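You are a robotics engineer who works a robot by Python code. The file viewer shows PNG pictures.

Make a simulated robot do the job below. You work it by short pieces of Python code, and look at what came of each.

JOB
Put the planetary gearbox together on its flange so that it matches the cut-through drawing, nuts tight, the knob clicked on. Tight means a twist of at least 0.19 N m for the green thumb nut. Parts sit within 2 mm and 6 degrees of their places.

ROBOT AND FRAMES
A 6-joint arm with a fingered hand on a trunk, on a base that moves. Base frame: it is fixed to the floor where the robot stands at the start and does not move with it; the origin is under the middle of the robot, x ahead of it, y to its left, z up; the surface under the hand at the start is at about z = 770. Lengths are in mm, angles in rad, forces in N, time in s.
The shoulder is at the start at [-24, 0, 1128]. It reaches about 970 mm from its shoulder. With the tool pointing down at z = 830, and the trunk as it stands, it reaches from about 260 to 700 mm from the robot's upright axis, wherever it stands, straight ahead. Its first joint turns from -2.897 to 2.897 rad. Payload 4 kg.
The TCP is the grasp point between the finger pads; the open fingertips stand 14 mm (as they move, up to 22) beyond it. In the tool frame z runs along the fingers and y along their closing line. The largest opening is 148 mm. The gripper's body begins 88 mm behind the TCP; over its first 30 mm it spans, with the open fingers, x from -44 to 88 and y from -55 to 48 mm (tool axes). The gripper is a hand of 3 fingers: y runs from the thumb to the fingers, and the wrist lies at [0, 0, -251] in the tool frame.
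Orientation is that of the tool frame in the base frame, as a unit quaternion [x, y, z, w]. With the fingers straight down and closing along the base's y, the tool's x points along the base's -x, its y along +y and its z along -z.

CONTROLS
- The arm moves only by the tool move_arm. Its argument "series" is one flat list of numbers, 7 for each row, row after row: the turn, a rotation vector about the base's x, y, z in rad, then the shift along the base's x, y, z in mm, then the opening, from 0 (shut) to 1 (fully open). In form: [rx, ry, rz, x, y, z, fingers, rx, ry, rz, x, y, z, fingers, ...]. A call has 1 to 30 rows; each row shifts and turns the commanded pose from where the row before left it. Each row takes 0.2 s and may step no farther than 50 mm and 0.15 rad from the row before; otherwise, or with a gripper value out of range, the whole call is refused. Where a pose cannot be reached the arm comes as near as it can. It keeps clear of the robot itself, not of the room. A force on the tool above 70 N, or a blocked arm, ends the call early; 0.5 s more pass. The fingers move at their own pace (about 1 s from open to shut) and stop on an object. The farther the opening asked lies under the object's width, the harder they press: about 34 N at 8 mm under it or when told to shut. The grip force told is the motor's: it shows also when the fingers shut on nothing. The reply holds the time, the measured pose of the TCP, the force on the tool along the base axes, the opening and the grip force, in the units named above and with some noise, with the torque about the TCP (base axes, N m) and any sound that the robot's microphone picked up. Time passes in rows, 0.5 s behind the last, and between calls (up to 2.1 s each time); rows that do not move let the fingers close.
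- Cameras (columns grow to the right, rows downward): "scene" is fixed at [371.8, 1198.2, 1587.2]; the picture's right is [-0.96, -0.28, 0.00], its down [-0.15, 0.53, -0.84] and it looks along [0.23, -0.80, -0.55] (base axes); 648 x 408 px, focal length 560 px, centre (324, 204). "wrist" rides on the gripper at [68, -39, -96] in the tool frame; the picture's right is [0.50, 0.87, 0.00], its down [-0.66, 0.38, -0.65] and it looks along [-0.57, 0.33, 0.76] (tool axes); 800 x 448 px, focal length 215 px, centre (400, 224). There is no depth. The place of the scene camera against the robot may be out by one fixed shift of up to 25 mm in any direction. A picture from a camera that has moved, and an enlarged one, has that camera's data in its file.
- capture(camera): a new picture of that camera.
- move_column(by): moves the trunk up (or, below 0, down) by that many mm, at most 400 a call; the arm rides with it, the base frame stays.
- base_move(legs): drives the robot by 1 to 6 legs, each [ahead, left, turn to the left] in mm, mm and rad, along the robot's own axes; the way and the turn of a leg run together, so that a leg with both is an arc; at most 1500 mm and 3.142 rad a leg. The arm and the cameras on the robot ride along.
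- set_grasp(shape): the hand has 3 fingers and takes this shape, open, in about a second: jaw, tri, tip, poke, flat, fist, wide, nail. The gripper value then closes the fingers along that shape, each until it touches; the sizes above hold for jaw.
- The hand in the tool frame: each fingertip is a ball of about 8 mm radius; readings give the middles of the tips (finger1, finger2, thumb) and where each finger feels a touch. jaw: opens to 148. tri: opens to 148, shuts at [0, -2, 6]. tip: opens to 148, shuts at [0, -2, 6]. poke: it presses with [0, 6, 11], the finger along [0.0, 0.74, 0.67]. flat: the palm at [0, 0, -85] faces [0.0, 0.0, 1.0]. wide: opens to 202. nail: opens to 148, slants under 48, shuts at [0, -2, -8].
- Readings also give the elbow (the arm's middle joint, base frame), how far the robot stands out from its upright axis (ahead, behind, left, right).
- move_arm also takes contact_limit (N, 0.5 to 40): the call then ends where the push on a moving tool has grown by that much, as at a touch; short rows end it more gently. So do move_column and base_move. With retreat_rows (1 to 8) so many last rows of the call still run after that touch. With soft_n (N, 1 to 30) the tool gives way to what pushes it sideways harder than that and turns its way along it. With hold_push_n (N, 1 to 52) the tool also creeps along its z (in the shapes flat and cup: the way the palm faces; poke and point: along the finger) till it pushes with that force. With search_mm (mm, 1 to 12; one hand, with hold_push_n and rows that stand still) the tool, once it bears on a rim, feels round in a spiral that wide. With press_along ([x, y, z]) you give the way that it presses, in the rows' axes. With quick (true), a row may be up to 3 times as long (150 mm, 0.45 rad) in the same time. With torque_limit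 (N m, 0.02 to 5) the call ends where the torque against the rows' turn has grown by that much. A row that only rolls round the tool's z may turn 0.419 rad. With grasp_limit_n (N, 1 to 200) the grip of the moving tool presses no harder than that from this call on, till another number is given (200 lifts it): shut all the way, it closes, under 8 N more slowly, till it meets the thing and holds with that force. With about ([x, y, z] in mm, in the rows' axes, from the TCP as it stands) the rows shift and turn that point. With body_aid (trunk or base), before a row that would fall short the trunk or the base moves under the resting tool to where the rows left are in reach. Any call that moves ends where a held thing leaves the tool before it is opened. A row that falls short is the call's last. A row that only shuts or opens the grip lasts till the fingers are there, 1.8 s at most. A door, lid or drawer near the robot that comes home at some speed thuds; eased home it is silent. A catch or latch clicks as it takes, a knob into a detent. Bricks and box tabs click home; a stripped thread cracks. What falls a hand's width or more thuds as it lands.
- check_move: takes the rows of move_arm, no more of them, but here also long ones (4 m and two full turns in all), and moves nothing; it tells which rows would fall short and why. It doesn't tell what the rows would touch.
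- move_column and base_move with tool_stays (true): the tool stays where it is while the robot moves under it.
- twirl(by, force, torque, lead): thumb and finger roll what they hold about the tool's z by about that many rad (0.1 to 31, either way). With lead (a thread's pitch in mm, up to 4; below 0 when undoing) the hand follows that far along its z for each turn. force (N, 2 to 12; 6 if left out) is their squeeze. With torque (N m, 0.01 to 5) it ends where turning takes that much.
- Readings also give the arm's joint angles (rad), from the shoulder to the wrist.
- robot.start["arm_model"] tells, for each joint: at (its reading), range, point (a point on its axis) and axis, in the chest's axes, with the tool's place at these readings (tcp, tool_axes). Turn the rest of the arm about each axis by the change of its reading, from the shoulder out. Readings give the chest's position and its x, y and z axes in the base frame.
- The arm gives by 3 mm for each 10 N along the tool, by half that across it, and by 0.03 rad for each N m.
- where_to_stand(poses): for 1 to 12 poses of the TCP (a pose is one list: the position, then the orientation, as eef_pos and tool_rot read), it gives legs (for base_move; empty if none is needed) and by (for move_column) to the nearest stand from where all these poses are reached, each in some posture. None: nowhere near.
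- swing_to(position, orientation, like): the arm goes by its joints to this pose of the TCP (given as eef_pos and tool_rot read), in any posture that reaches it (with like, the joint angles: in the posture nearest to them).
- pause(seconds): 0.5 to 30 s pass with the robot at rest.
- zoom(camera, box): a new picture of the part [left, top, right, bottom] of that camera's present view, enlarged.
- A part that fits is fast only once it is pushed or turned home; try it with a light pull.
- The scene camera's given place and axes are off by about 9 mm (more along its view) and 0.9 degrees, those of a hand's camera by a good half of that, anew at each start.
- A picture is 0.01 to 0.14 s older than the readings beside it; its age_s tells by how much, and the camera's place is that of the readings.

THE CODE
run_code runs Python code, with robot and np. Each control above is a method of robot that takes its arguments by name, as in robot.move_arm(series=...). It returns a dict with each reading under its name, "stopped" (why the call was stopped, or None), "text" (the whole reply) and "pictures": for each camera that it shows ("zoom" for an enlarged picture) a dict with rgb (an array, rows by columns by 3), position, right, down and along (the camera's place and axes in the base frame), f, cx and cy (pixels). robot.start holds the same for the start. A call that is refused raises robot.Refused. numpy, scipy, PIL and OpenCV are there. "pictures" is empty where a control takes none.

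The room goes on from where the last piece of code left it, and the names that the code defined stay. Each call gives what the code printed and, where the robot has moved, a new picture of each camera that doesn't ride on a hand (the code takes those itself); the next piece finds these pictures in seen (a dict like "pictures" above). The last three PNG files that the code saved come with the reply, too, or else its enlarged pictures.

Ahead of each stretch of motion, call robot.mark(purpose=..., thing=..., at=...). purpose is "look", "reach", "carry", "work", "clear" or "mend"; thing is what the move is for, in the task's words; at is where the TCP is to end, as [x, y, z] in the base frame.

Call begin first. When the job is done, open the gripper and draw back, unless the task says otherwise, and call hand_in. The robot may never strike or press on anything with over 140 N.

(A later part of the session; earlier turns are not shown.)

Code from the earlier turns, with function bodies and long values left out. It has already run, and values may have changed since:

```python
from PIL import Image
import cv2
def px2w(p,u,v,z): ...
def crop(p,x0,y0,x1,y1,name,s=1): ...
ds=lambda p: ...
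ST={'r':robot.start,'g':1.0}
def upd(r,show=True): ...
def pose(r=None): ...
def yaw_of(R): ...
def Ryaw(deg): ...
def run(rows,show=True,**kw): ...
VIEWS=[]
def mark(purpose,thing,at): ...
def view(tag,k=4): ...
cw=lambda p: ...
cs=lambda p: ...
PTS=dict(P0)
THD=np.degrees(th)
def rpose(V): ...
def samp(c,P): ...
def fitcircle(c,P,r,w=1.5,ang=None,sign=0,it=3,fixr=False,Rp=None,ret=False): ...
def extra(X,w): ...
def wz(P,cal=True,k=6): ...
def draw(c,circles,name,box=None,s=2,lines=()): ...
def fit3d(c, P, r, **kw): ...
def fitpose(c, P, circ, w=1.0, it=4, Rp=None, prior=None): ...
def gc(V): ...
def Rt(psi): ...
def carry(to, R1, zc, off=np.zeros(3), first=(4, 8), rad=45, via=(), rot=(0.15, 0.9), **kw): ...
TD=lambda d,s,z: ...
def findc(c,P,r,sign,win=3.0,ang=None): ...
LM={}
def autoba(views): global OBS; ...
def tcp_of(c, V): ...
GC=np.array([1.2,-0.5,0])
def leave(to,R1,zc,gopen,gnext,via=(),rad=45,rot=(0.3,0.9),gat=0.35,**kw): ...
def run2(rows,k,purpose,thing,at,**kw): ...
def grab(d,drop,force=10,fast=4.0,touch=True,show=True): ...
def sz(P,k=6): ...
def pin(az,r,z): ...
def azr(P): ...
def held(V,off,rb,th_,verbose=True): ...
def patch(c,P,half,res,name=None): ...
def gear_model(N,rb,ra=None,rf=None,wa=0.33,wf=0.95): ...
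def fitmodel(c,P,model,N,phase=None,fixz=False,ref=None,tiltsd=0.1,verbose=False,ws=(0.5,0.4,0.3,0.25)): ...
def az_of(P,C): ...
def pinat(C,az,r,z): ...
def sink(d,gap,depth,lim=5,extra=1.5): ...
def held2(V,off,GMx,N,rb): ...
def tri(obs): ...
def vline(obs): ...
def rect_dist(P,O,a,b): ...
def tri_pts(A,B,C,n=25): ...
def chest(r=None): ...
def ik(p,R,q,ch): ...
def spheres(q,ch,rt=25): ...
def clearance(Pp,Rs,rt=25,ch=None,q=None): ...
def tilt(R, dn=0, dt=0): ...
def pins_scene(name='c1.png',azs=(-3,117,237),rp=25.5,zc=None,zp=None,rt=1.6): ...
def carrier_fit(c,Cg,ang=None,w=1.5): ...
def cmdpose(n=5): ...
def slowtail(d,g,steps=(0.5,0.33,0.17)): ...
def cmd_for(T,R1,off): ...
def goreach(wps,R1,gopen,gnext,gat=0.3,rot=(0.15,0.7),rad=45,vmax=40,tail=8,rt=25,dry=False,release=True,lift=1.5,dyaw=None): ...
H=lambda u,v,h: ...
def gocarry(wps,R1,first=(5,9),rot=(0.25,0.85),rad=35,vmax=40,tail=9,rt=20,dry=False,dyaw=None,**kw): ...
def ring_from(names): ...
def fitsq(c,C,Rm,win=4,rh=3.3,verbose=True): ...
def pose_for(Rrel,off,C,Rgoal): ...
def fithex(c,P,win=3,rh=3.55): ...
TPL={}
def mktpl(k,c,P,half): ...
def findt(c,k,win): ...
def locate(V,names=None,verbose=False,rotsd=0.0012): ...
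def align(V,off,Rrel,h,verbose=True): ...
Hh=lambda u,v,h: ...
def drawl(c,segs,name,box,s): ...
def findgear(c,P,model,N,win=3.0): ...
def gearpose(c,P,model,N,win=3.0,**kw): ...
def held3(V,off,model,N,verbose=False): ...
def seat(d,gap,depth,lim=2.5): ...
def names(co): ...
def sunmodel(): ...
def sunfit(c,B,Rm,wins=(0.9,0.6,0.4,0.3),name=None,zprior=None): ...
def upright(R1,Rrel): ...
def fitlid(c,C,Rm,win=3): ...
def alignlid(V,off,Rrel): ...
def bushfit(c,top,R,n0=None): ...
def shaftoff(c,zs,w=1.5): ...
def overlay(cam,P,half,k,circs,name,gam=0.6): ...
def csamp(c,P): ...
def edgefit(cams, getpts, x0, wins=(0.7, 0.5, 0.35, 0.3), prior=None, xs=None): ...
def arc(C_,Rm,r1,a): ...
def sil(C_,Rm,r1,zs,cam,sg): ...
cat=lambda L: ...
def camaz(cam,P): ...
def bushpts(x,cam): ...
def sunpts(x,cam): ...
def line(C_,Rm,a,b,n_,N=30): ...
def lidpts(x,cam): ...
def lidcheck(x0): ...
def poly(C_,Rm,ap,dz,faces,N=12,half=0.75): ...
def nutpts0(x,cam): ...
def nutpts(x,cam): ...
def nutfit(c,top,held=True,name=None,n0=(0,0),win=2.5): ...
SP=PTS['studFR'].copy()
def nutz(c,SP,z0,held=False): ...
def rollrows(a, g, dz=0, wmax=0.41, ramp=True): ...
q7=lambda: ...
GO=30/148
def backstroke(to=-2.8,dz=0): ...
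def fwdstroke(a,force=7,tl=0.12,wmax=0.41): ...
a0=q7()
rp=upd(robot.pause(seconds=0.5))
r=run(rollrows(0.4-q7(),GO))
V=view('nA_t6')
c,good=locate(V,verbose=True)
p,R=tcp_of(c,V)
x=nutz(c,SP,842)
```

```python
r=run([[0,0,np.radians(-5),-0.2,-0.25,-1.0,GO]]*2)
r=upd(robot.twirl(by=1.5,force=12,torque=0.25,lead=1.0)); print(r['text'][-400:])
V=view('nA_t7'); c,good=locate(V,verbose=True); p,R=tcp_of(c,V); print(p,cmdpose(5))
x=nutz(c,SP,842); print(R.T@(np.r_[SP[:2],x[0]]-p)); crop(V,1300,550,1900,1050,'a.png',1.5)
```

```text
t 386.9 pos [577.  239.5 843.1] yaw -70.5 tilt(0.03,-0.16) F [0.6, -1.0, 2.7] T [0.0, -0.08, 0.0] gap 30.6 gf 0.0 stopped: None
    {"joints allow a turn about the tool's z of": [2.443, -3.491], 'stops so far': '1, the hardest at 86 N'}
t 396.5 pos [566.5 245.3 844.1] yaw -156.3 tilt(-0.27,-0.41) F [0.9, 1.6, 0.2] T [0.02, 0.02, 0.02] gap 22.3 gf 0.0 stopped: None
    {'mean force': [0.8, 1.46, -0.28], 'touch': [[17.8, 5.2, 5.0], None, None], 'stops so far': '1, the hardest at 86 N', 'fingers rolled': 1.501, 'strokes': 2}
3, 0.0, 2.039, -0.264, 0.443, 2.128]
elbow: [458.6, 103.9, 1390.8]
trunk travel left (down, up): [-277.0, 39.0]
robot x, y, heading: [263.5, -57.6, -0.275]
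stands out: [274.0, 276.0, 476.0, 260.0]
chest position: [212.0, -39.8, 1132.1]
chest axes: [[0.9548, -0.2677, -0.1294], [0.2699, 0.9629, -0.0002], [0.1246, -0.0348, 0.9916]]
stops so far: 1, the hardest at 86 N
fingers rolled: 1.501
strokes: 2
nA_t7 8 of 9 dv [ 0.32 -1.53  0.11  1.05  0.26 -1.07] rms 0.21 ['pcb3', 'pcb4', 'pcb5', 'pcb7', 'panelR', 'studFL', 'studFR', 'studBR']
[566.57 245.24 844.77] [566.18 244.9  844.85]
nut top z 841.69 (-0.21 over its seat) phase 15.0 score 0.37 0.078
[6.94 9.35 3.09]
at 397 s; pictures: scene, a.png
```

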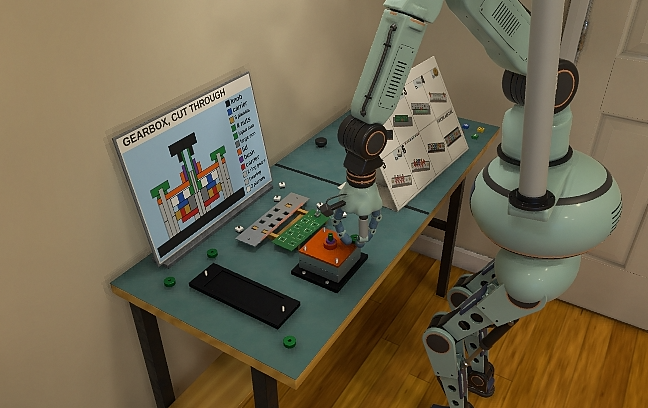

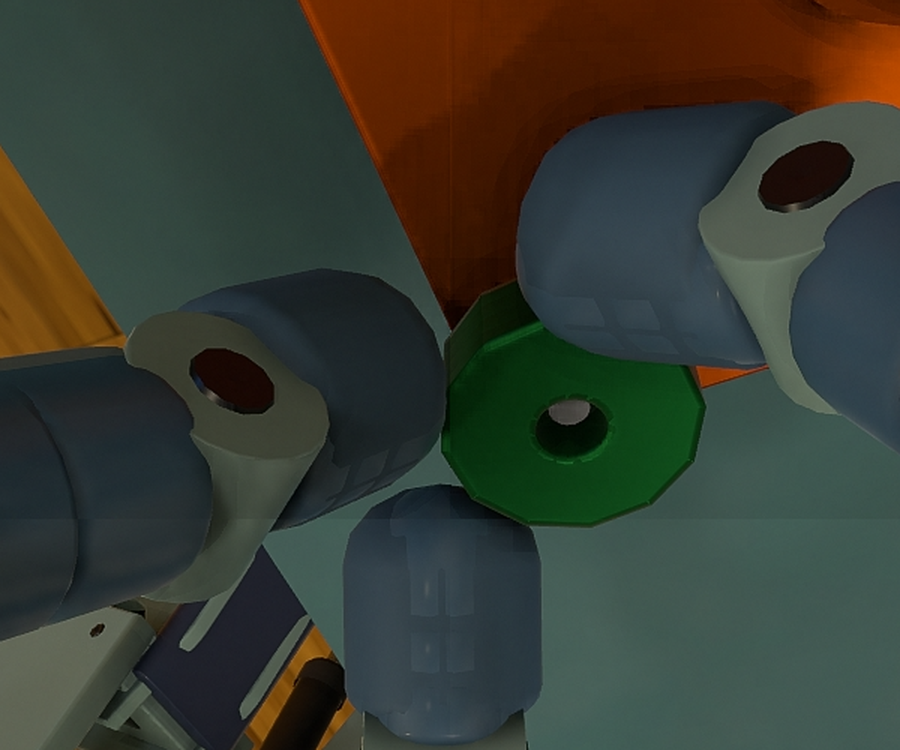

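```python
AXO=np.array([1.1,0.15,0])
d=SP-(p+R@AXO); print(d)
mark('mend','thumb nut 1',[p[0]+d[0],p[1]+d[1],844])
g=34/148
rows=[[0,0,0,d[0]*0.15,d[1]*0.15,0.5,g]]+[[0,0,0,d[0]*x_,d[1]*x_,0,g] for x_ in (0.3,0.35,0.2)]
r=run(rows,contact_limit=6)
r=run(rollrows(1.0-q7(),g))
V=view('nA_t8'); c,good=locate(V,verbose=True); p,R=tcp_of(c,V); print(p,cmdpose(5))
x=nutz(c,SP,842); print(R.T@(np.r_[SP[:2],x[0]]-p)); crop(V,1300,550,1900,1050,'a.png',1.5); print(r['fingertips'])
```

```text
[ 9.02 -6.12 -6.57]
t 397.8 pos [575.3 239.3 845.3] yaw -156.3 tilt(-0.27,-0.41) F [0.4, 1.4, 0.2] T [0.01, 0.0, 0.02] gap 35.1 gf 0.0 stopped: None
    {"joints allow a turn about the tool's z of": [0.873, -5.061], 'stops so far': '1, the hardest at 86 N'}
t 398.9 pos [575.2 239.  845.5] yaw -93.5 tilt(0.40,-0.26) F [0.2, -0.5, -0.3] T [-0.02, 0.01, 0.03] gap 34.6 gf 0.1 stopped: None
    {"joints allow a turn about the tool's z of": [1.92, -4.014], 'stops so far': '1, the hardest at 86 N'}
nA_t8 7 of 7 dv [-1.02 -0.38 -0.27  1.99 -0.94  0.34] rms 0.56 ['pcb4', 'pcb5', 'pcb7', 'panelL', 'studFL', 'studBL', 'studBR']
[576.92 238.58 844.97] [575.47 238.52 845.07]
nut top z 841.76 (-0.14 over its seat) phase 19.9 score 0.50 0.063
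[ 0.84 -0.33  3.21]
[[20.7, 12.8, 6.5], [-21.6, 12.7, 5.3], [0.6, -25.6, 5.6]]
at 399 s; pictures: scene, a.png
```

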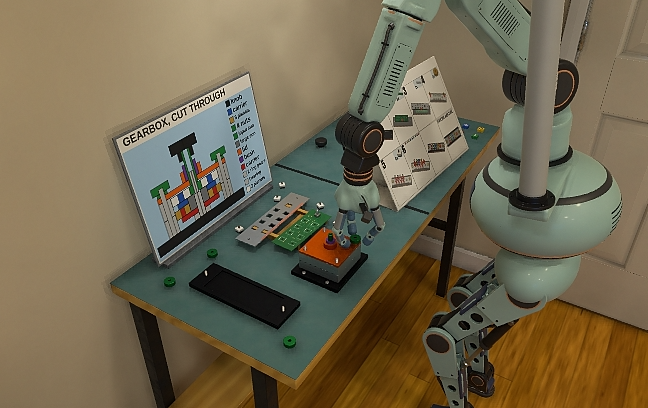

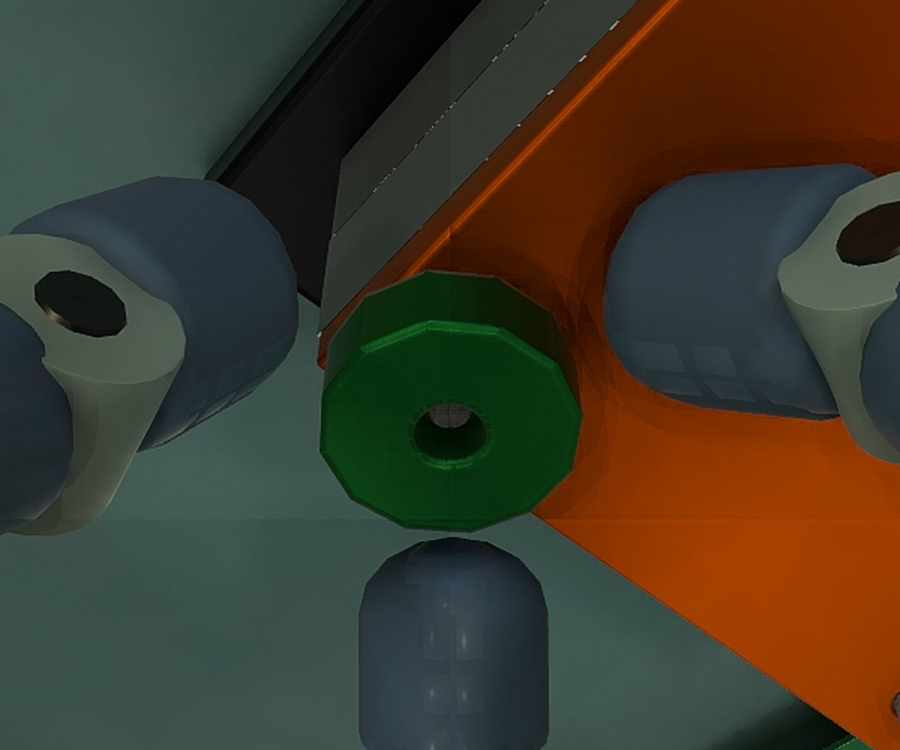

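```python
mark('work','thumb nut 1',[575.3,238.8,843.5])
r=run([[0,0,np.radians(-5.5),-0.15,0.1,-0.75,g]]*2,contact_limit=2.0)
r=run([[0,0,0,0,0,0,0]]*2,grasp_limit_n=14); print(r['fingertips'])
V=view('nA_t9'); c,good=locate(V,verbose=True); p,R=tcp_of(c,V); print(p,cmdpose(5))
x=nutz(c,SP,842); print(R.T@(np.r_[SP[:2],x[0]]-p)); crop(V,1300,550,1900,1050,'a.png',1.5)
z=sz(np.r_[SP[:2],850],6); crop(z,224,124,424,284,'b.png',5)
```

```text
t 399.7 pos [575.7 239.4 844.8] yaw -104.7 tilt(0.53,-0.31) F [-0.1, -0.1, 1.8] T [0.01, -0.06, -0.03] gap 34.8 gf 0.0 stopped: None
    {"joints allow a turn about the tool's z of": [1.745, -4.189], 'stops so far': '1, the hardest at 86 N'}
t 401.5 pos [574.2 238.7 842.5] yaw -104.6 tilt(0.35,-0.45) F [-1.2, -1.3, 0.4] T [-0.02, 0.03, 0.03] gap 14.0 gf 10.1 stopped: None
    {'mean force': [-0.44, -0.33, 2.5], 'touch': [[11.4, 6.0, 4.9], [-9.7, 7.1, 4.3], [0.0, -12.6, 5.8]], "joints allow a turn about the tool's z of": [1.745, -4.189], 'stops so far': '1, the hardest at 86 N'}
[[12.5, 6.8, 5.8], [-12.4, 8.0, 4.9], [-0.1, -13.4, 5.9]]
nA_t9 5 of 5 dv [-0.73 -1.94 -0.73  1.24 -0.4  -0.73] rms 0.53 ['pcb1', 'pcb2', 'panelL', 'studFL', 'studBL']
[576.2  238.91 842.79] [575.11 238.96 843.86]
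nut top z 841.18 (-0.72 over its seat) phase 18.7 score 0.34 0.094
[0.62 0.31 1.6 ]
at 401 s; pictures: scene, a.png, b.png
```

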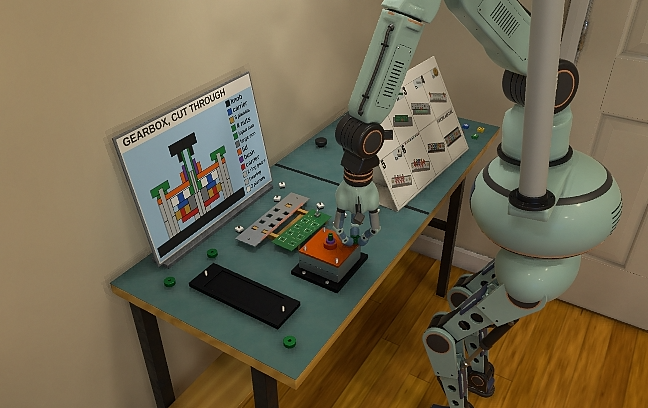

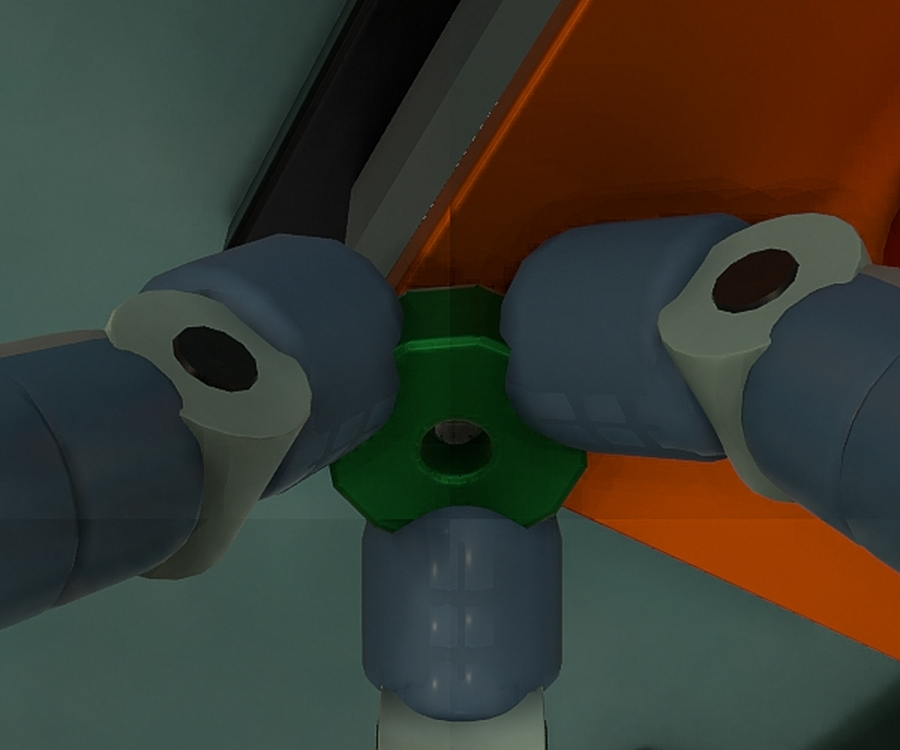

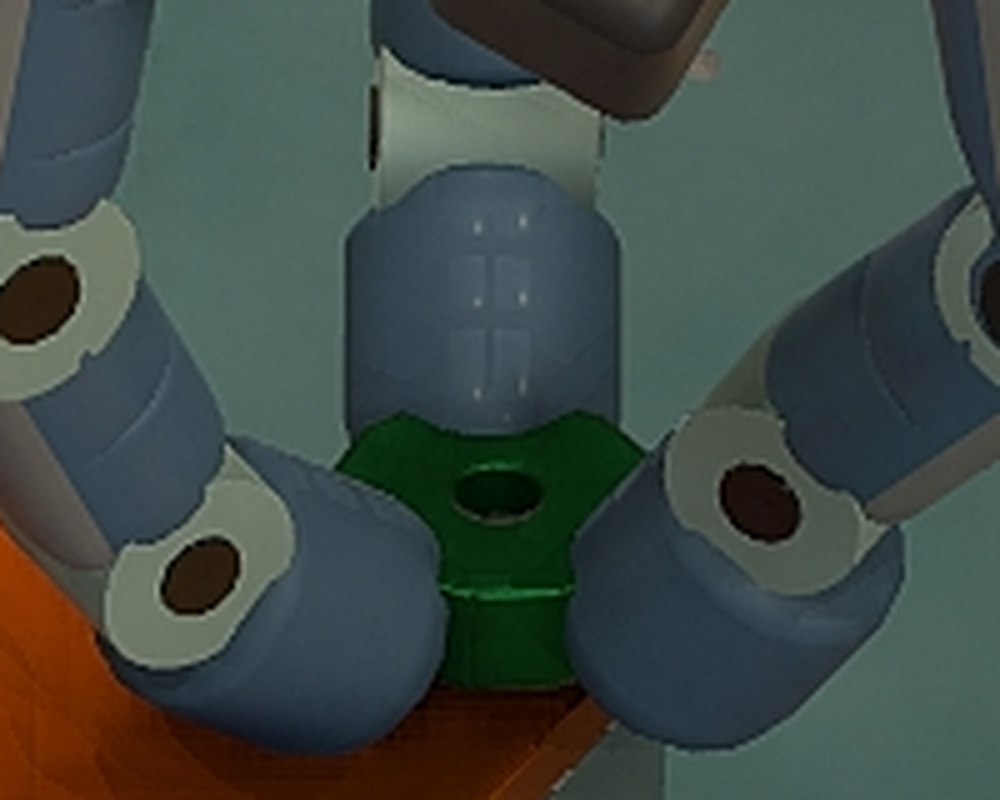

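```python
a0=q7()
r=run([[0,0,-0.08,0,0,0,0]]*7,grasp_limit_n=11,torque_limit=0.24); print(r['fingertips'],'turned %.2f'%(q7()-a0))
V=view('nA_t10'); c,good=locate(V,verbose=True); p,R=tcp_of(c,V); print(p,cmdpose(5))
x=nutz(c,SP,842); print(R.T@(np.r_[SP[:2],x[0]]-p)); crop(V,1300,550,1900,1050,'a.png',1.5)
z=sz(np.r_[SP[:2],850],6); crop(z,224,124,424,284,'b.png',5)
```

```text
t 403.3 pos [576.1 239.3 844.2] yaw -136.6 tilt(-0.30,-0.49) F [0.0, 2.3, -0.7] T [0.0, -0.02, 0.16] gap 12.6 gf 11.2 stopped: None
    {'touch': [[12.4, 1.6, 4.6], [-8.4, 9.5, 4.9], [-0.3, -10.3, 6.6]], "joints allow a turn about the tool's z of": [1.222, -4.712], 'stops so far': '1, the hardest at 86 N'}
[[14.2, 1.8, 5.2], [-8.9, 12.1, 4.6], [-0.1, -13.4, 5.9]] turned 0.54
nA_t10 8 of 9 dv [ 1.23 -0.73  0.73  0.29  0.05  0.19] rms 0.19 ['pcb1', 'pcb2', 'pcb3', 'pcb4', 'pcb5', 'pcb7', 'studFR', 'studBR']
[575.85 239.64 843.91] [575.05 238.77 843.58]
nut top z 841.71 (-0.19 over its seat) phase 18.8 score 0.33 0.062
[0.45 0.71 2.2 ]
at 403 s; pictures: scene, a.png, b.png
```

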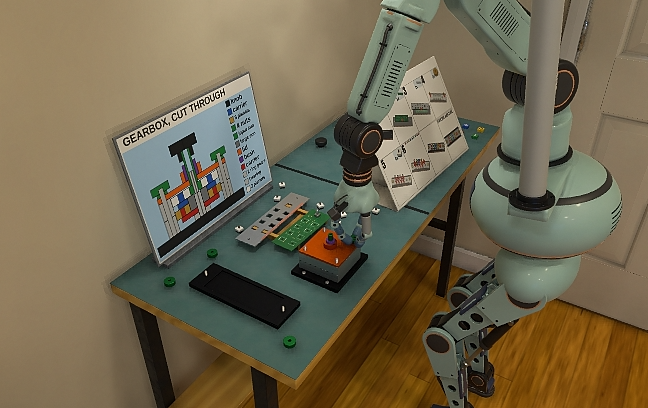

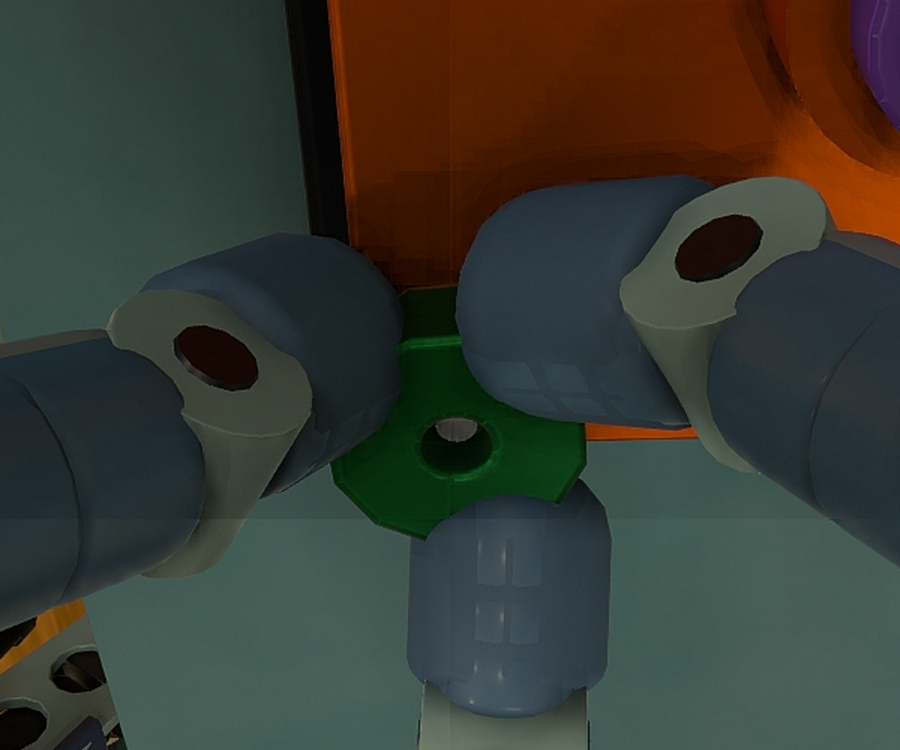

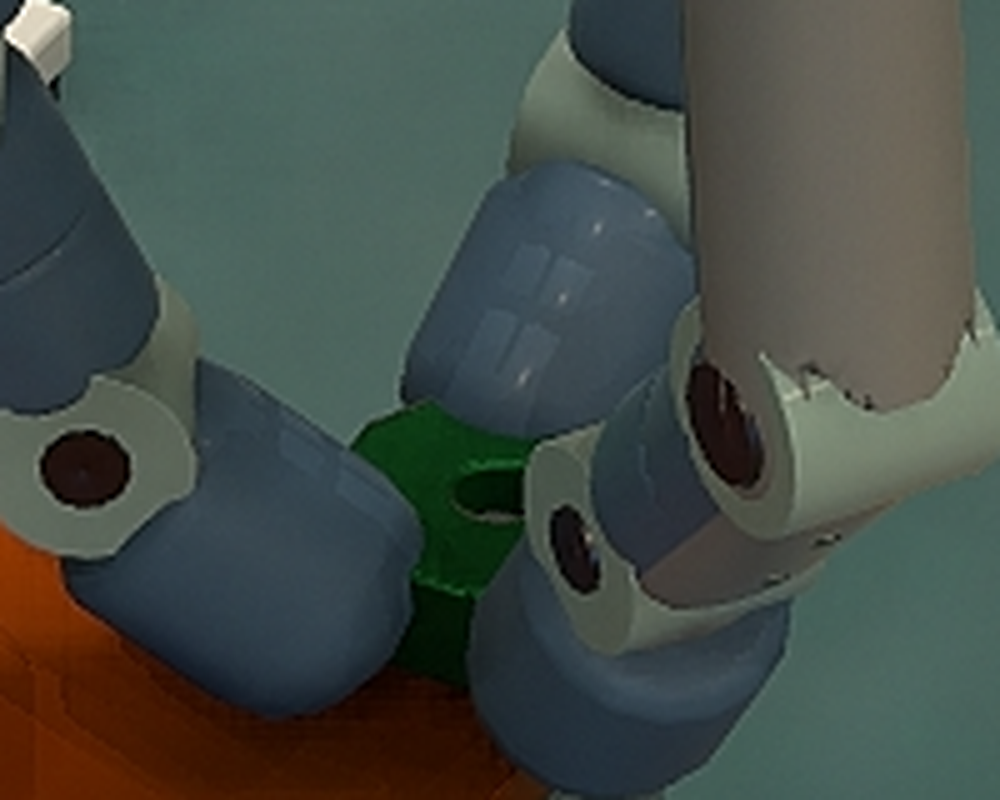

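```python
a0=q7()
r=run([[0,0,-0.06,0,0,0,0]]*5,grasp_limit_n=13,torque_limit=0.12); print(r['fingertips'],'turned %.2f'%(q7()-a0))
Ts=[r['wrist_torque'][2]]
for i in range(2):
    rp=upd(robot.pause(seconds=0.5),show=False); Ts.append(rp['wrist_torque'][2])
print(Ts,rp['fingertips'],rp['mean force'],rp['grasp_force'],rp['eef_pos'])
V=view('nA_t11'); c,good=locate(V,verbose=True); p,R=tcp_of(c,V); print(p,cmdpose(5))
x=nutz(c,SP,842); print(R.T@(np.r_[SP[:2],x[0]]-p)); crop(V,1300,550,1900,1050,'a.png',1.5)
z=sz(np.r_[SP[:2],850],6); crop(z,224,124,424,284,'b.png',5)
```

```text
t 405.0 pos [575.6 238.8 844.4] yaw -153.5 tilt(-0.09,-0.14) F [-0.2, 4.7, -0.8] T [0.05, -0.03, 0.23] gap 13.9 gf 12.9 stopped: None
    {'touch': [[12.4, 4.6, 4.2], [-10.3, 7.2, 4.8], [-0.1, -11.9, 5.5]], "joints allow a turn about the tool's z of": [0.873, -5.061], 'stops so far': '1, the hardest at 86 N'}
[[14.7, 5.8, 5.3], [-10.9, 8.7, 5.0], [-0.9, -13.8, 6.5]] turned 0.30
[0.23, 0.28, 0.31] [[14.7, 5.8, 5.3], [-10.9, 8.7, 5.0], [-0.9, -13.8, 6.5]] [-0.03, 4.91, -0.87] 13.3 [574.1, 239.2, 844.3]
nA_t11 8 of 9 dv [-0.23 -0.35  0.21  0.83 -0.31 -0.51] rms 0.22 ['pcb2', 'pcb3', 'pcb4', 'pcb5', 'pcb7', 'panelR', 'studFL', 'studBR']
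[575.1  239.07 844.06] [575.04 238.86 843.6 ]
nut top z 841.62 (-0.28 over its seat) phase 15.1 score 0.36 0.075
[1.56 0.38 2.44]
at 406 s; pictures: scene, a.png, b.png
```

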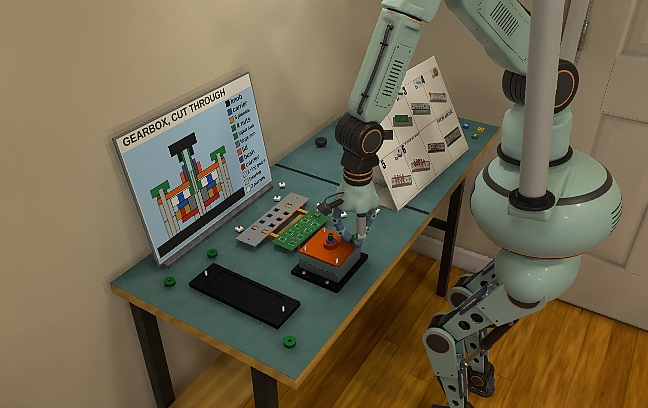

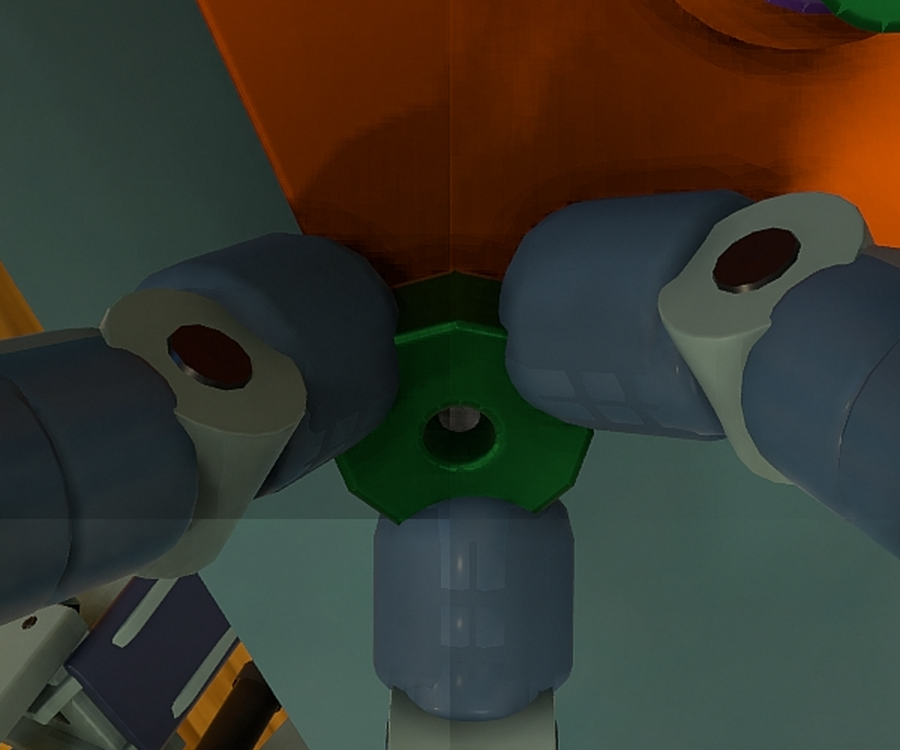

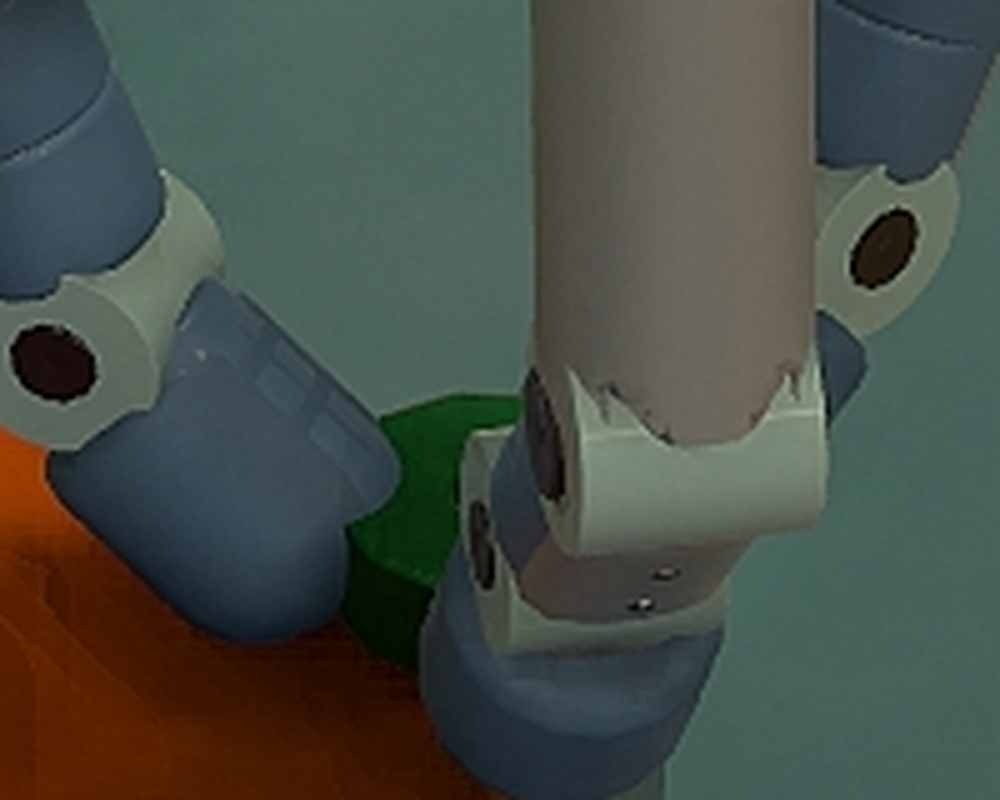

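```python
print(pose())
for k in PTS: print(k,np.round(PTS[k],1))
```

```text
(array([574.1, 239.2, 844.3]), array([[ 0.9 ,  0.45, -0.  ],
       [ 0.45, -0.9 , -0.  ],
       [-0.  ,  0.  , -1.  ]]))
bearing [626.1 467.2 777.4]
nutA [602.9 410.5 783.5]
nutB [636.7 512.4 783.6]
nutC [896.  309.1 783.4]
nutD [941.8 423.7 783.3]
gold1 [780.6 492.4 780.5]
bush [836.5 307.7 788.6]
blue [760.2 286.7 776. ]
studFL [598.  316.6 838.1]
studBL [675.1 295.3 838. ]
studFR [576.7 239.4 838.2]
shaft [625.9 267.5 836.5]
studBR [653.8 218.2 838.2]
red [764.7 -21.5 776.8]
white1 [701.8   6.9 780.5]
white2 [843.3 -65.7 781. ]
white3 [ 740.7 -275.6  781.5]
gold2 [ 708.5 -117.2  780.9]
gold3 [882.3 -98.3 780.6]
sun [ 694.  -239.1  786.2]
knob [ 821.8 -307.   792. ]
lid [ 719.  -378.5  789.1]
r1a [600.3  60.7 791. ]
r1b [522.7  80.1 790.9]
r1c [542.2 157.8 790.9]
r1d [619.7 138.4 790.9]
r2a [ 821.3 -207.1  791.3]
r2b [ 741.8 -199.8  791.4]
r2c [ 748.7 -120.4  791.2]
r2d [ 828.6 -127.6  791.3]
lida [ 769.  -406.7  776.5]
lidb [ 746.5 -331.2  776.1]
hexBL [671.2 319.6 784.7]
hexBR [638.1 199.8 784.4]
panelL [832.1 245.  787.5]
bp1 [744.9 326.3 785.8]
bp2 [772.4 298.4 785.7]
bp3 [734.7 288.3 785.7]
panelR [778.8  45.9 787.6]
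pcb1 [756.6 221.2 786.1]
pcb2 [728.1 230.4 786. ]
pcb3 [747.3 192.6 786.1]
rp1 [759.7   3.  785.6]
rp2 [789.3 -30.8 784.6]
rp3 [746.  -39.3 784.8]
hexFR [580.3 215.8 784.5]
hexFL [613.4 335.7 784.8]
pin1 [674.8 441.7 795. ]
pcb4 [718.9 201.8 785.9]
pcb5 [738.1 164.  786. ]
pcb6 [708.4 175.  786.2]
pcb7 [728.8 135.6 786.1]
switchR [ 651.9 -277.   788.5]
insun [ 626.5 -454.7  820.5]
lidc [ 668.  -349.9  776.5]
lidd [ 690.3 -426.1  776.5]
switchW [839.2 -16.7 788.5]
plate [695.2 -52.1 772.5]
gusset [ 656.5 -126.1  772.5]
foot [880.  -22.1 778.5]
at 406 s; pictures: none, as the robot has not moved
```

```python
z=sz(PTS['nutB'],4); Image.fromarray(z['rgb']).resize((1296,816),Image.BICUBIC).save('a.png')
for yw in (20,40,60,80):
    R1=Ryaw(np.radians(yw)) if False else Rt(yw-THD)
    p=PTS['nutB'].copy(); p[2]=805
    q,e=ik(p,R1,np.array(ST['r']['joint angles'])-[0,0,0,0,0,0,np.radians(yw+153)],chest()); 
    p2=PTS['studFL'].copy(); p2[2]=846
    q2,e2=ik(p2,R1,q,chest()); print(yw,q,e,q2,e2)
print(THD,GC,AXO,GO*148)
```

```text
20 [-1.22  1.24  0.    0.81 -0.14  1.05 -0.91] 2.5421149729252077e-13 [-1.06  0.72  0.    1.78 -0.21  0.59 -0.96] 3.2155493553843715e-13
40 [-1.22  1.24  0.    0.81 -0.14  1.05 -1.26] 2.784747428885542e-13 [-1.06  0.72  0.    1.78 -0.21  0.59 -1.31] 3.26540580689313e-13
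60 [-1.22  1.24  0.    0.81 -0.14  1.05 -1.61] 2.784747428885542e-13 [-1.06  0.72  0.    1.78 -0.21  0.59 -1.66] 1.6077746776921858e-13
80 [-1.22  1.24  0.    0.81 -0.14  1.05 -1.95] 1.6077746776921858e-13 [-1.06  0.72  0.    1.78 -0.21  0.59 -2.01] 2.5421149729252077e-13
-15.152000739600854 [ 1.2 -0.5  0. ] [1.1  0.15 0.  ] 30.0
at 406 s; pictures: a.png
```

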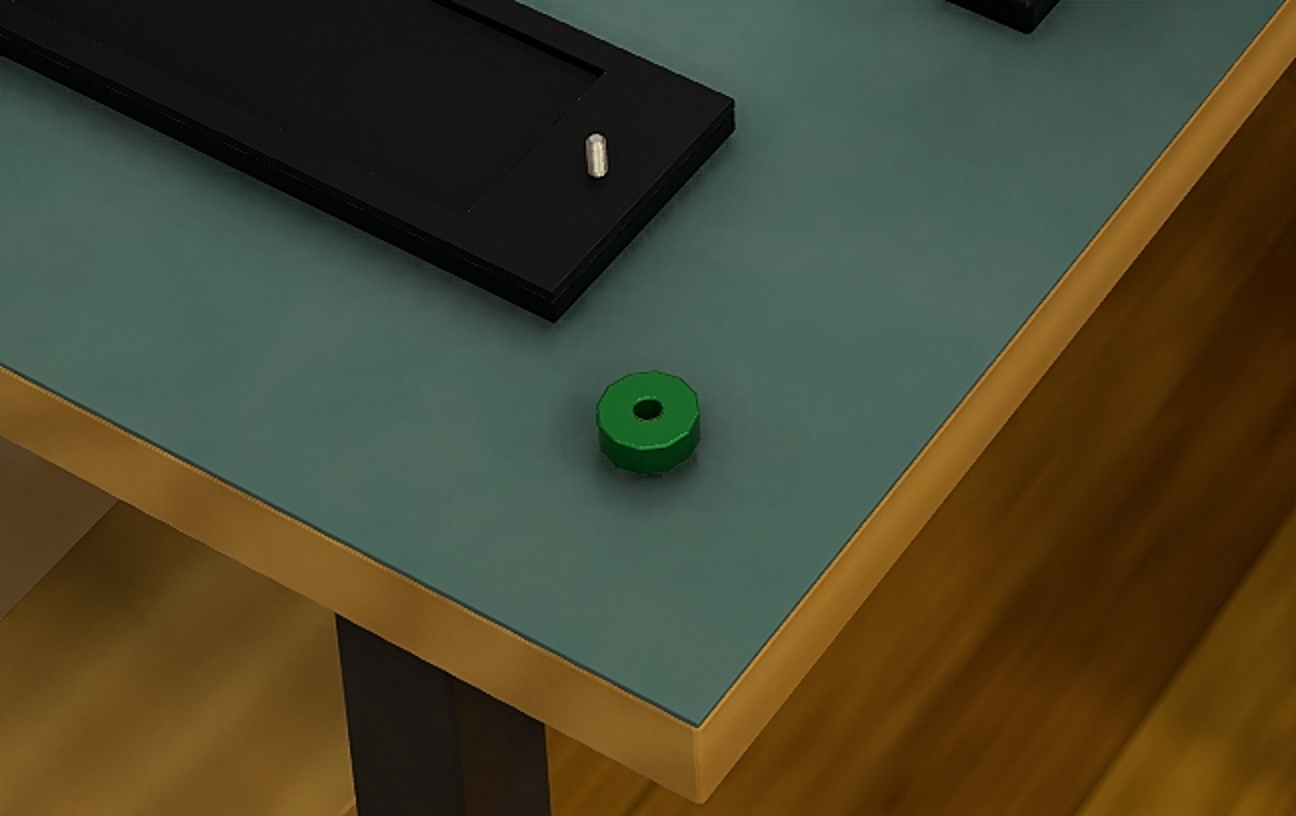

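```python
print(LM); print(list(TPL))
for V in VIEWS[-14:]:
    p,R=rpose(V); print(V['tag'],np.round(p,1),'yaw %.0f'%np.degrees(yaw_of(R)),V['r']['joint angles'][6]); 
print(ds(px2w(z,np.array([553,297])*z['rgb'].shape[1]/1296,778.5)))
```

```text
{'pcb1': (2.0, 1), 'pcb2': (2.0, 1), 'pcb3': (2.0, 1), 'pcb4': (2.0, 1), 'pcb5': (2.0, 1), 'pcb6': (2.0, 1), 'pcb7': (2.0, 1), 'panelL': (2.78, 1), 'panelR': (2.78, 1), 'studFL': (1.98, -1), 'studBL': (1.98, -1), 'studFR': (1.98, -1), 'studBR': (1.98, -1), 'shaft': (1.98, -1)}
['hexFL', 'hexBL']
nA_grip [602.7 409.1 785.9] yaw -105 1.309
nA_over [577.4 236.2 857.8] yaw -60 0.4
nA_down [576.3 237.6 848.6] yaw -60 0.414
nA_t1 [575.7 239.4 847.7] yaw -61 0.426
nA_t2 [576.3 239.7 845.4] yaw 163 2.787
nA_t3 [575.5 238.1 843. ] yaw 162 2.801
nA_t4 [576.1 239.6 845.1] yaw -162 2.171
nA_t5 [575.9 241.2 852.5] yaw 163 2.779
nA_t6 [575.7 239.8 846.7] yaw -60 0.417
nA_t7 [565.4 245.  845.9] yaw -156 2.128
nA_t8 [574.9 239.6 844.6] yaw -94 1.025
nA_t9 [574.8 239.4 843.4] yaw -105 1.216
nA_t10 [575.4 239.5 843.8] yaw -137 1.752
nA_t11 [574.2 239.4 844.6] yaw -154 2.047
Traceback (most recent call last):
  File "code206", line 4, in <module>
    print(ds(px2w(z,np.array([553,297])*z['rgb'].shape[1]/1296,778.5)))
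             ~~~~^^^^^^^^^^^^^^^^^^^^^^^^^^^^^^^^^^^^^^^^^^^^^^^^^^^^
TypeError: px2w() missing 1 required positional argument: 'z'
at 406 s; pictures: none, as the robot has not moved
```

```python
mark('clear','green thumb nut',pose()[0])
r=run([[0,0,0,0,0,0,34/148]])
print(r['fingertips'],r.get('touch'))
R1=Rt(10); tgt=PTS['nutB']-R1@GC; tgt[2]=805
al=goreach([[880],np.r_[tgt[:2]+[-6,-30],872],tgt],R1,34,36,gat=0.3,rot=(0.12,0.9),rad=45,dry=True,dyaw=148)
V=view('nA_done'); c,good=locate(V,verbose=True); nutz(c,PTS['studFR'],842)
```

```text
t 407.6 pos [574.1 239.2 844.3] yaw -153.5 tilt(-0.09,-0.14) F [-0.1, 0.0, -0.7] T [-0.02, -0.03, 0.05] gap 35.6 gf 0.0 stopped: None
    {'mean force': [-0.02, 0.48, 0.33], "joints allow a turn about the tool's z of": [0.873, -5.061], 'stops so far': '1, the hardest at 86 N'}
[[21.7, 11.7, 6.1], [-21.5, 12.9, 6.1], [0.2, -25.7, 5.8]] None
{'card': (187.4, 'finger', 0), 'gusset': (262.9, 'finger', 0), 'wall': (363.6, 'finger', 0), 'board': (310.3, 'finger', 0)} ikerr 0.0 q min [-1.22  0.57  0.    0.8  -0.26  0.44 -0.47] max [-0.98  1.25  0.    2.03 -0.14  1.06  2.04]
30 [(57.5, 381.0, 845), (57.5, 381.0, 850), (57.4, 382.5, 859), (57.1, 390.3, 870), (56.7, 402.8, 876), (56.2, 416.6, 878), (55.7, 430.6, 878), (55.2, 444.5, 878), (54.7, 458.5, 878), (54.2, 472.4, 877), (53.7, 486.4, 877), (53.2, 500.3, 876), (52.7, 514.3, 876), (52.2, 528.3, 875), (51.7, 542.2, 875), (51.2, 556.2, 874), (50.7, 570.1, 874), (50.2, 584.1, 874), (49.7, 598.0, 872), (49.2, 611.5, 869), (48.6, 624.1, 863), (48.1, 635.2, 855), (47.6, 644.4, 844), (47.1, 651.7, 832), (46.8, 657.2, 822), (46.5, 660.5, 815), (46.5, 661.7, 813)]
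nA_done 8 of 9 dv [-0.31 -0.3   0.24  0.8  -0.31 -0.53] rms 0.21 ['pcb2', 'pcb3', 'pcb4', 'pcb5', 'pcb7', 'panelR', 'studFL', 'studBR']
nut top z 841.88 (-0.02 over its seat) phase 13.4 score 0.50 0.092
at 408 s; pictures: scene, 2832_zoom.png, 2833_zoom.png, 2834_zoom.png
```

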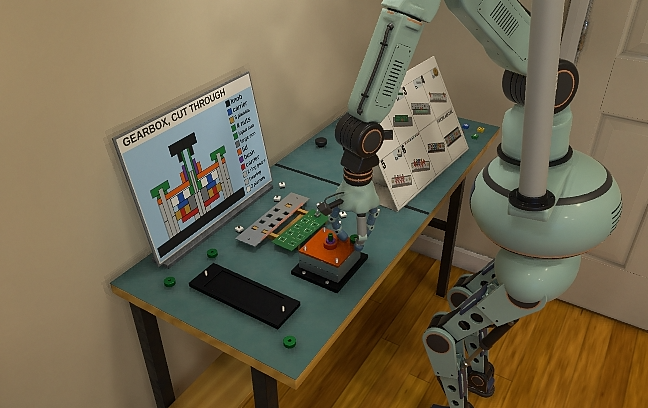

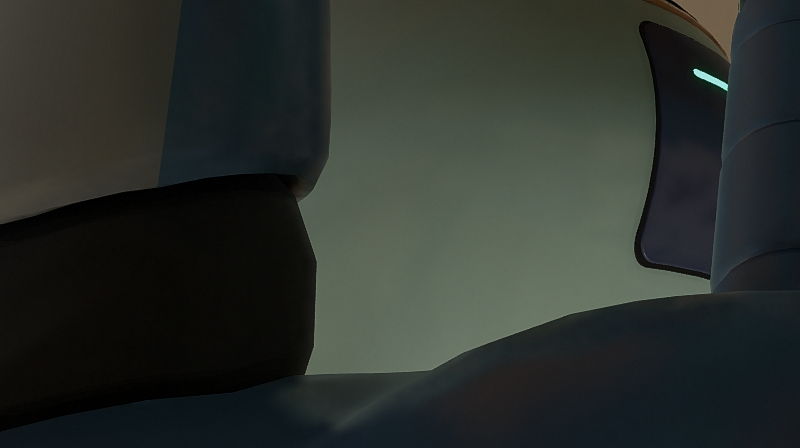

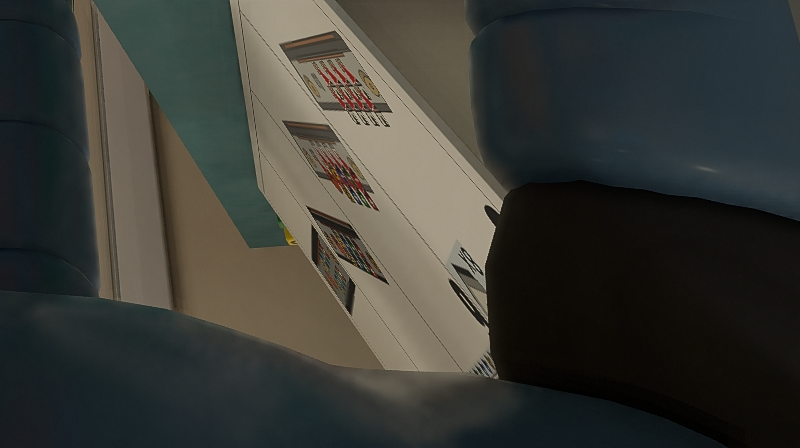

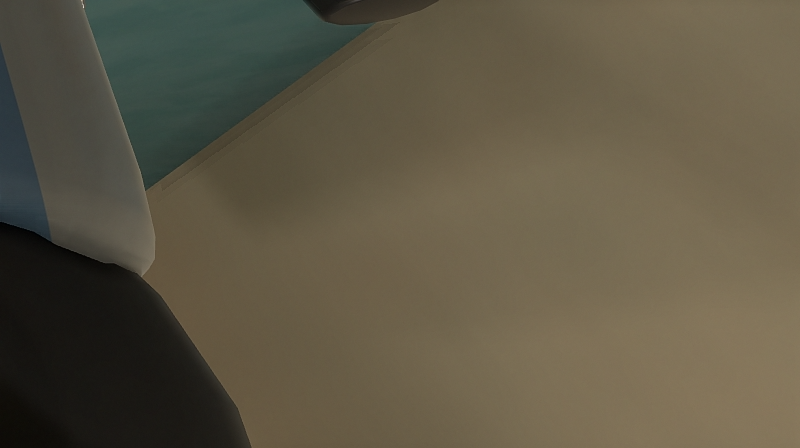

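```python
mark('reach','green thumb nut',tgt)
al=goreach([[888],np.r_[tgt[:2]+[-6,-30],876],tgt],R1,34,36,gat=0.3,rot=(0.14,0.95),rad=40,dry=True,dyaw=148)
r=run(al[1:])
V=view('nB_hover'); c=cw(V); top,n,ph=nutfit(c,PTS['nutB'],held=False,name='a.png',win=4)
d=top-gc(V); print(d); Image.fromarray(cv2.resize(V['rgb'],(1200,672),interpolation=cv2.INTER_AREA)).save('b.png')
```

```text
{'card': (187.4, 'finger', 0), 'gusset': (262.9, 'finger', 0), 'wall': (363.6, 'finger', 0), 'board': (310.3, 'finger', 0)} ikerr 0.0 q min [-1.22  0.55  0.    0.8  -0.26  0.44 -0.47] max [-0.98  1.25  0.    2.03 -0.14  1.06  2.04]
29 [(57.5, 381.0, 845), (57.5, 381.0, 850), (57.4, 381.9, 860), (57.2, 387.6, 874), (56.8, 399.5, 883), (56.3, 414.2, 886), (55.7, 429.3, 886), (55.2, 444.3, 885), (54.7, 459.4, 884), (54.1, 474.5, 884), (53.6, 489.6, 883), (53.0, 504.6, 882), (52.5, 519.7, 881), (52.0, 534.8, 881), (51.4, 549.8, 880), (50.9, 564.9, 879), (50.4, 580.0, 878), (49.8, 595.0, 878), (49.2, 609.8, 875), (48.7, 623.6, 869), (48.1, 635.3, 859), (47.6, 644.5, 847), (47.2, 651.5, 834), (46.8, 657.1, 823), (46.6, 660.5, 815), (46.5, 661.7, 813)]
t 413.5 pos [637.8 512.5 805. ] yaw -5.8 tilt(0.12,0.11) F [0.4, 0.7, -0.3] T [0.03, -0.01, 0.03] gap 36.2 gf 0.1 stopped: None
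    {"joints allow a turn about the tool's z of": [3.316, -2.443], 'stops so far': '1, the hardest at 86 N'}
nut top [634.43 512.31 784.29] tilt [0.3  0.12] phase 25.6 (to camera 1.7) res 0.021
[ -1.54  -0.72 -21.49]
at 414 s; pictures: scene, a.png, b.png
```

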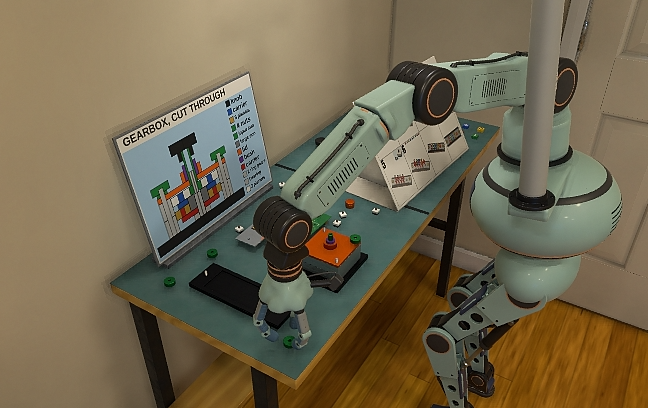

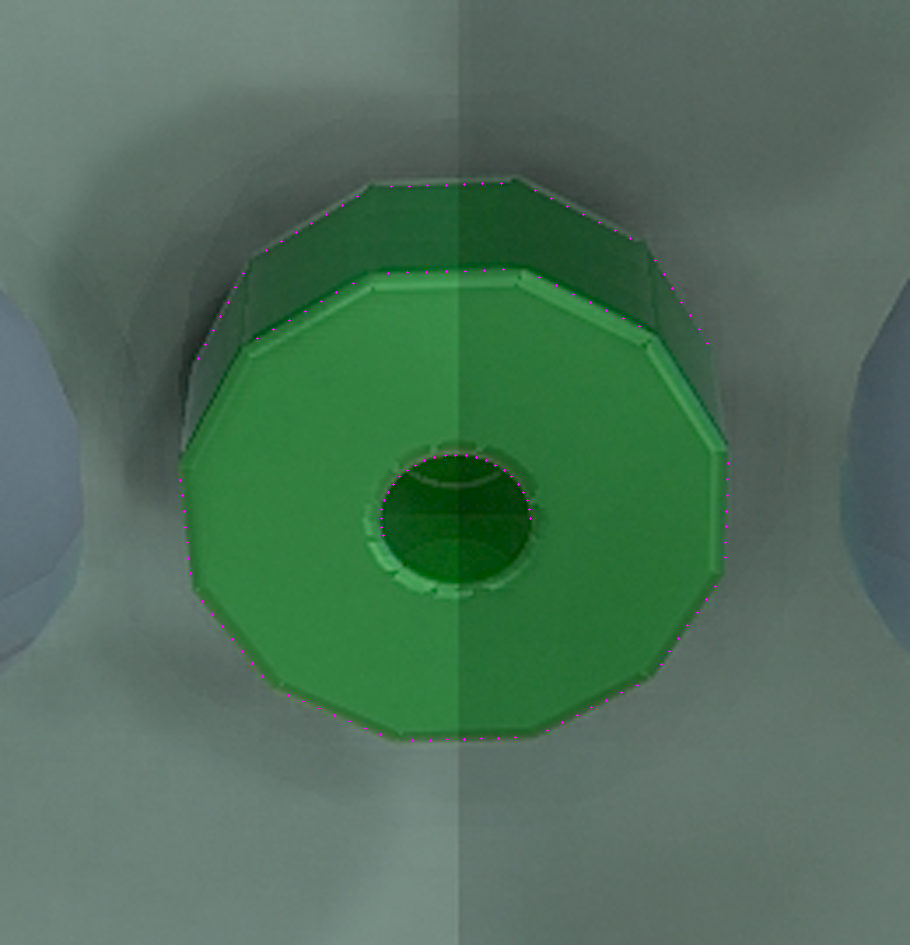

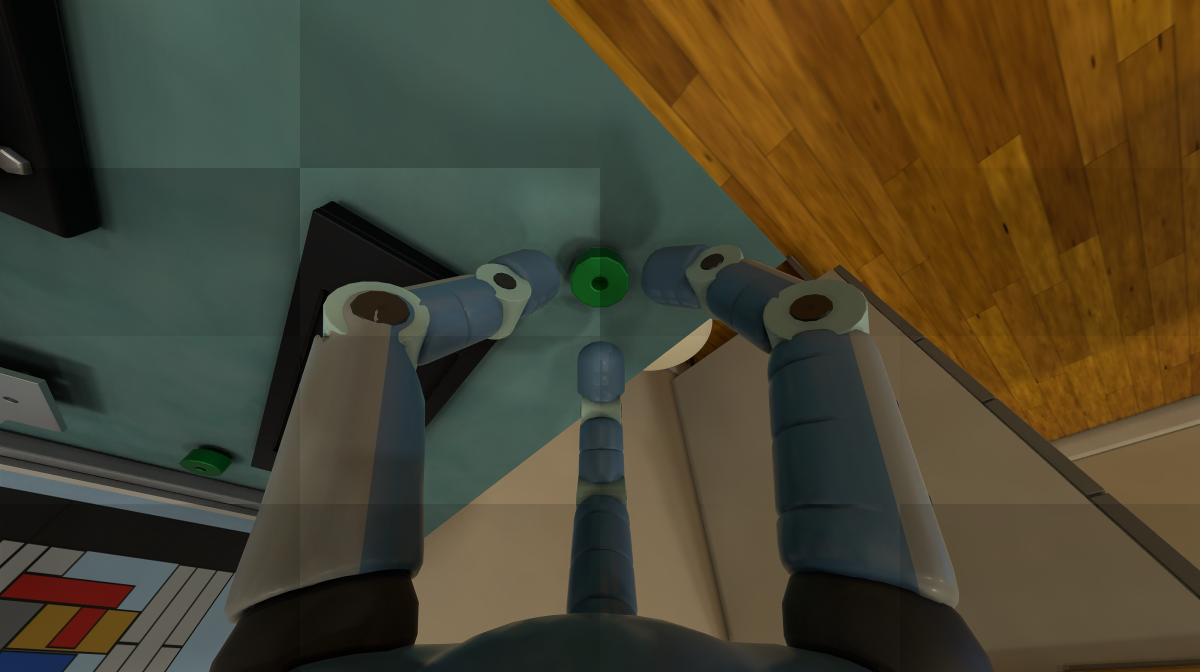

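```python
p,R=pose(); mark('reach','green thumb nut',p+[d[0],d[1],-18.8])
r=grab(d,18.8,force=10,touch=False)
if r['grasp_force']<6: r=run([[0,0,0,0,0,0,0]]*2)
V=view('nB_grip'); c=cw(V); top,n,ph=nutfit(c,top,held=True,name='a.png')
p,R=rpose(V); off=R.T@(top-p); nrel=R.T@n; print('off',off,'nrel',nrel)
```

```text
t 415.2 pos [636.5 511.8 785.4] yaw -5.8 tilt(0.12,0.11) F [0.6, -0.3, 0.1] T [0.02, 0.01, 0.01] gap 36.2 gf 0.0 stopped: None
    {"joints allow a turn about the tool's z of": [3.316, -2.443], 'stops so far': '1, the hardest at 86 N'}
t 416.7 pos [636.5 511.8 785.4] yaw -5.8 tilt(0.12,0.11) F [0.1, -0.2, -0.3] T [0.03, -0.03, -0.01] gap 21.9 gf 10.1 stopped: None
    {'mean force': [0.17, 0.04, 0.12], 'touch': [[11.3, 8.0, 5.0], [-11.7, 6.0, 5.1], [0.6, -11.7, 5.3]], "joints allow a turn about the tool's z of": [3.316, -2.443], 'stops so far': '1, the hardest at 86 N'}
[[11.3, 8.0, 5.0], [-11.7, 6.0, 5.1], [0.6, -11.7, 5.3]] [[16.5, 8.5, 5.3], [-14.8, 8.3, 4.2], [-0.3, -15.9, 4.7]]
nut top [634.22 511.93 784.97] tilt [ 1.3  -0.03] phase 24.7 (to camera -0.3) res 0.037
off [1.39 0.93 1.53] nrel [-0.02  0.   -1.  ]
at 417 s; pictures: scene, a.png
```

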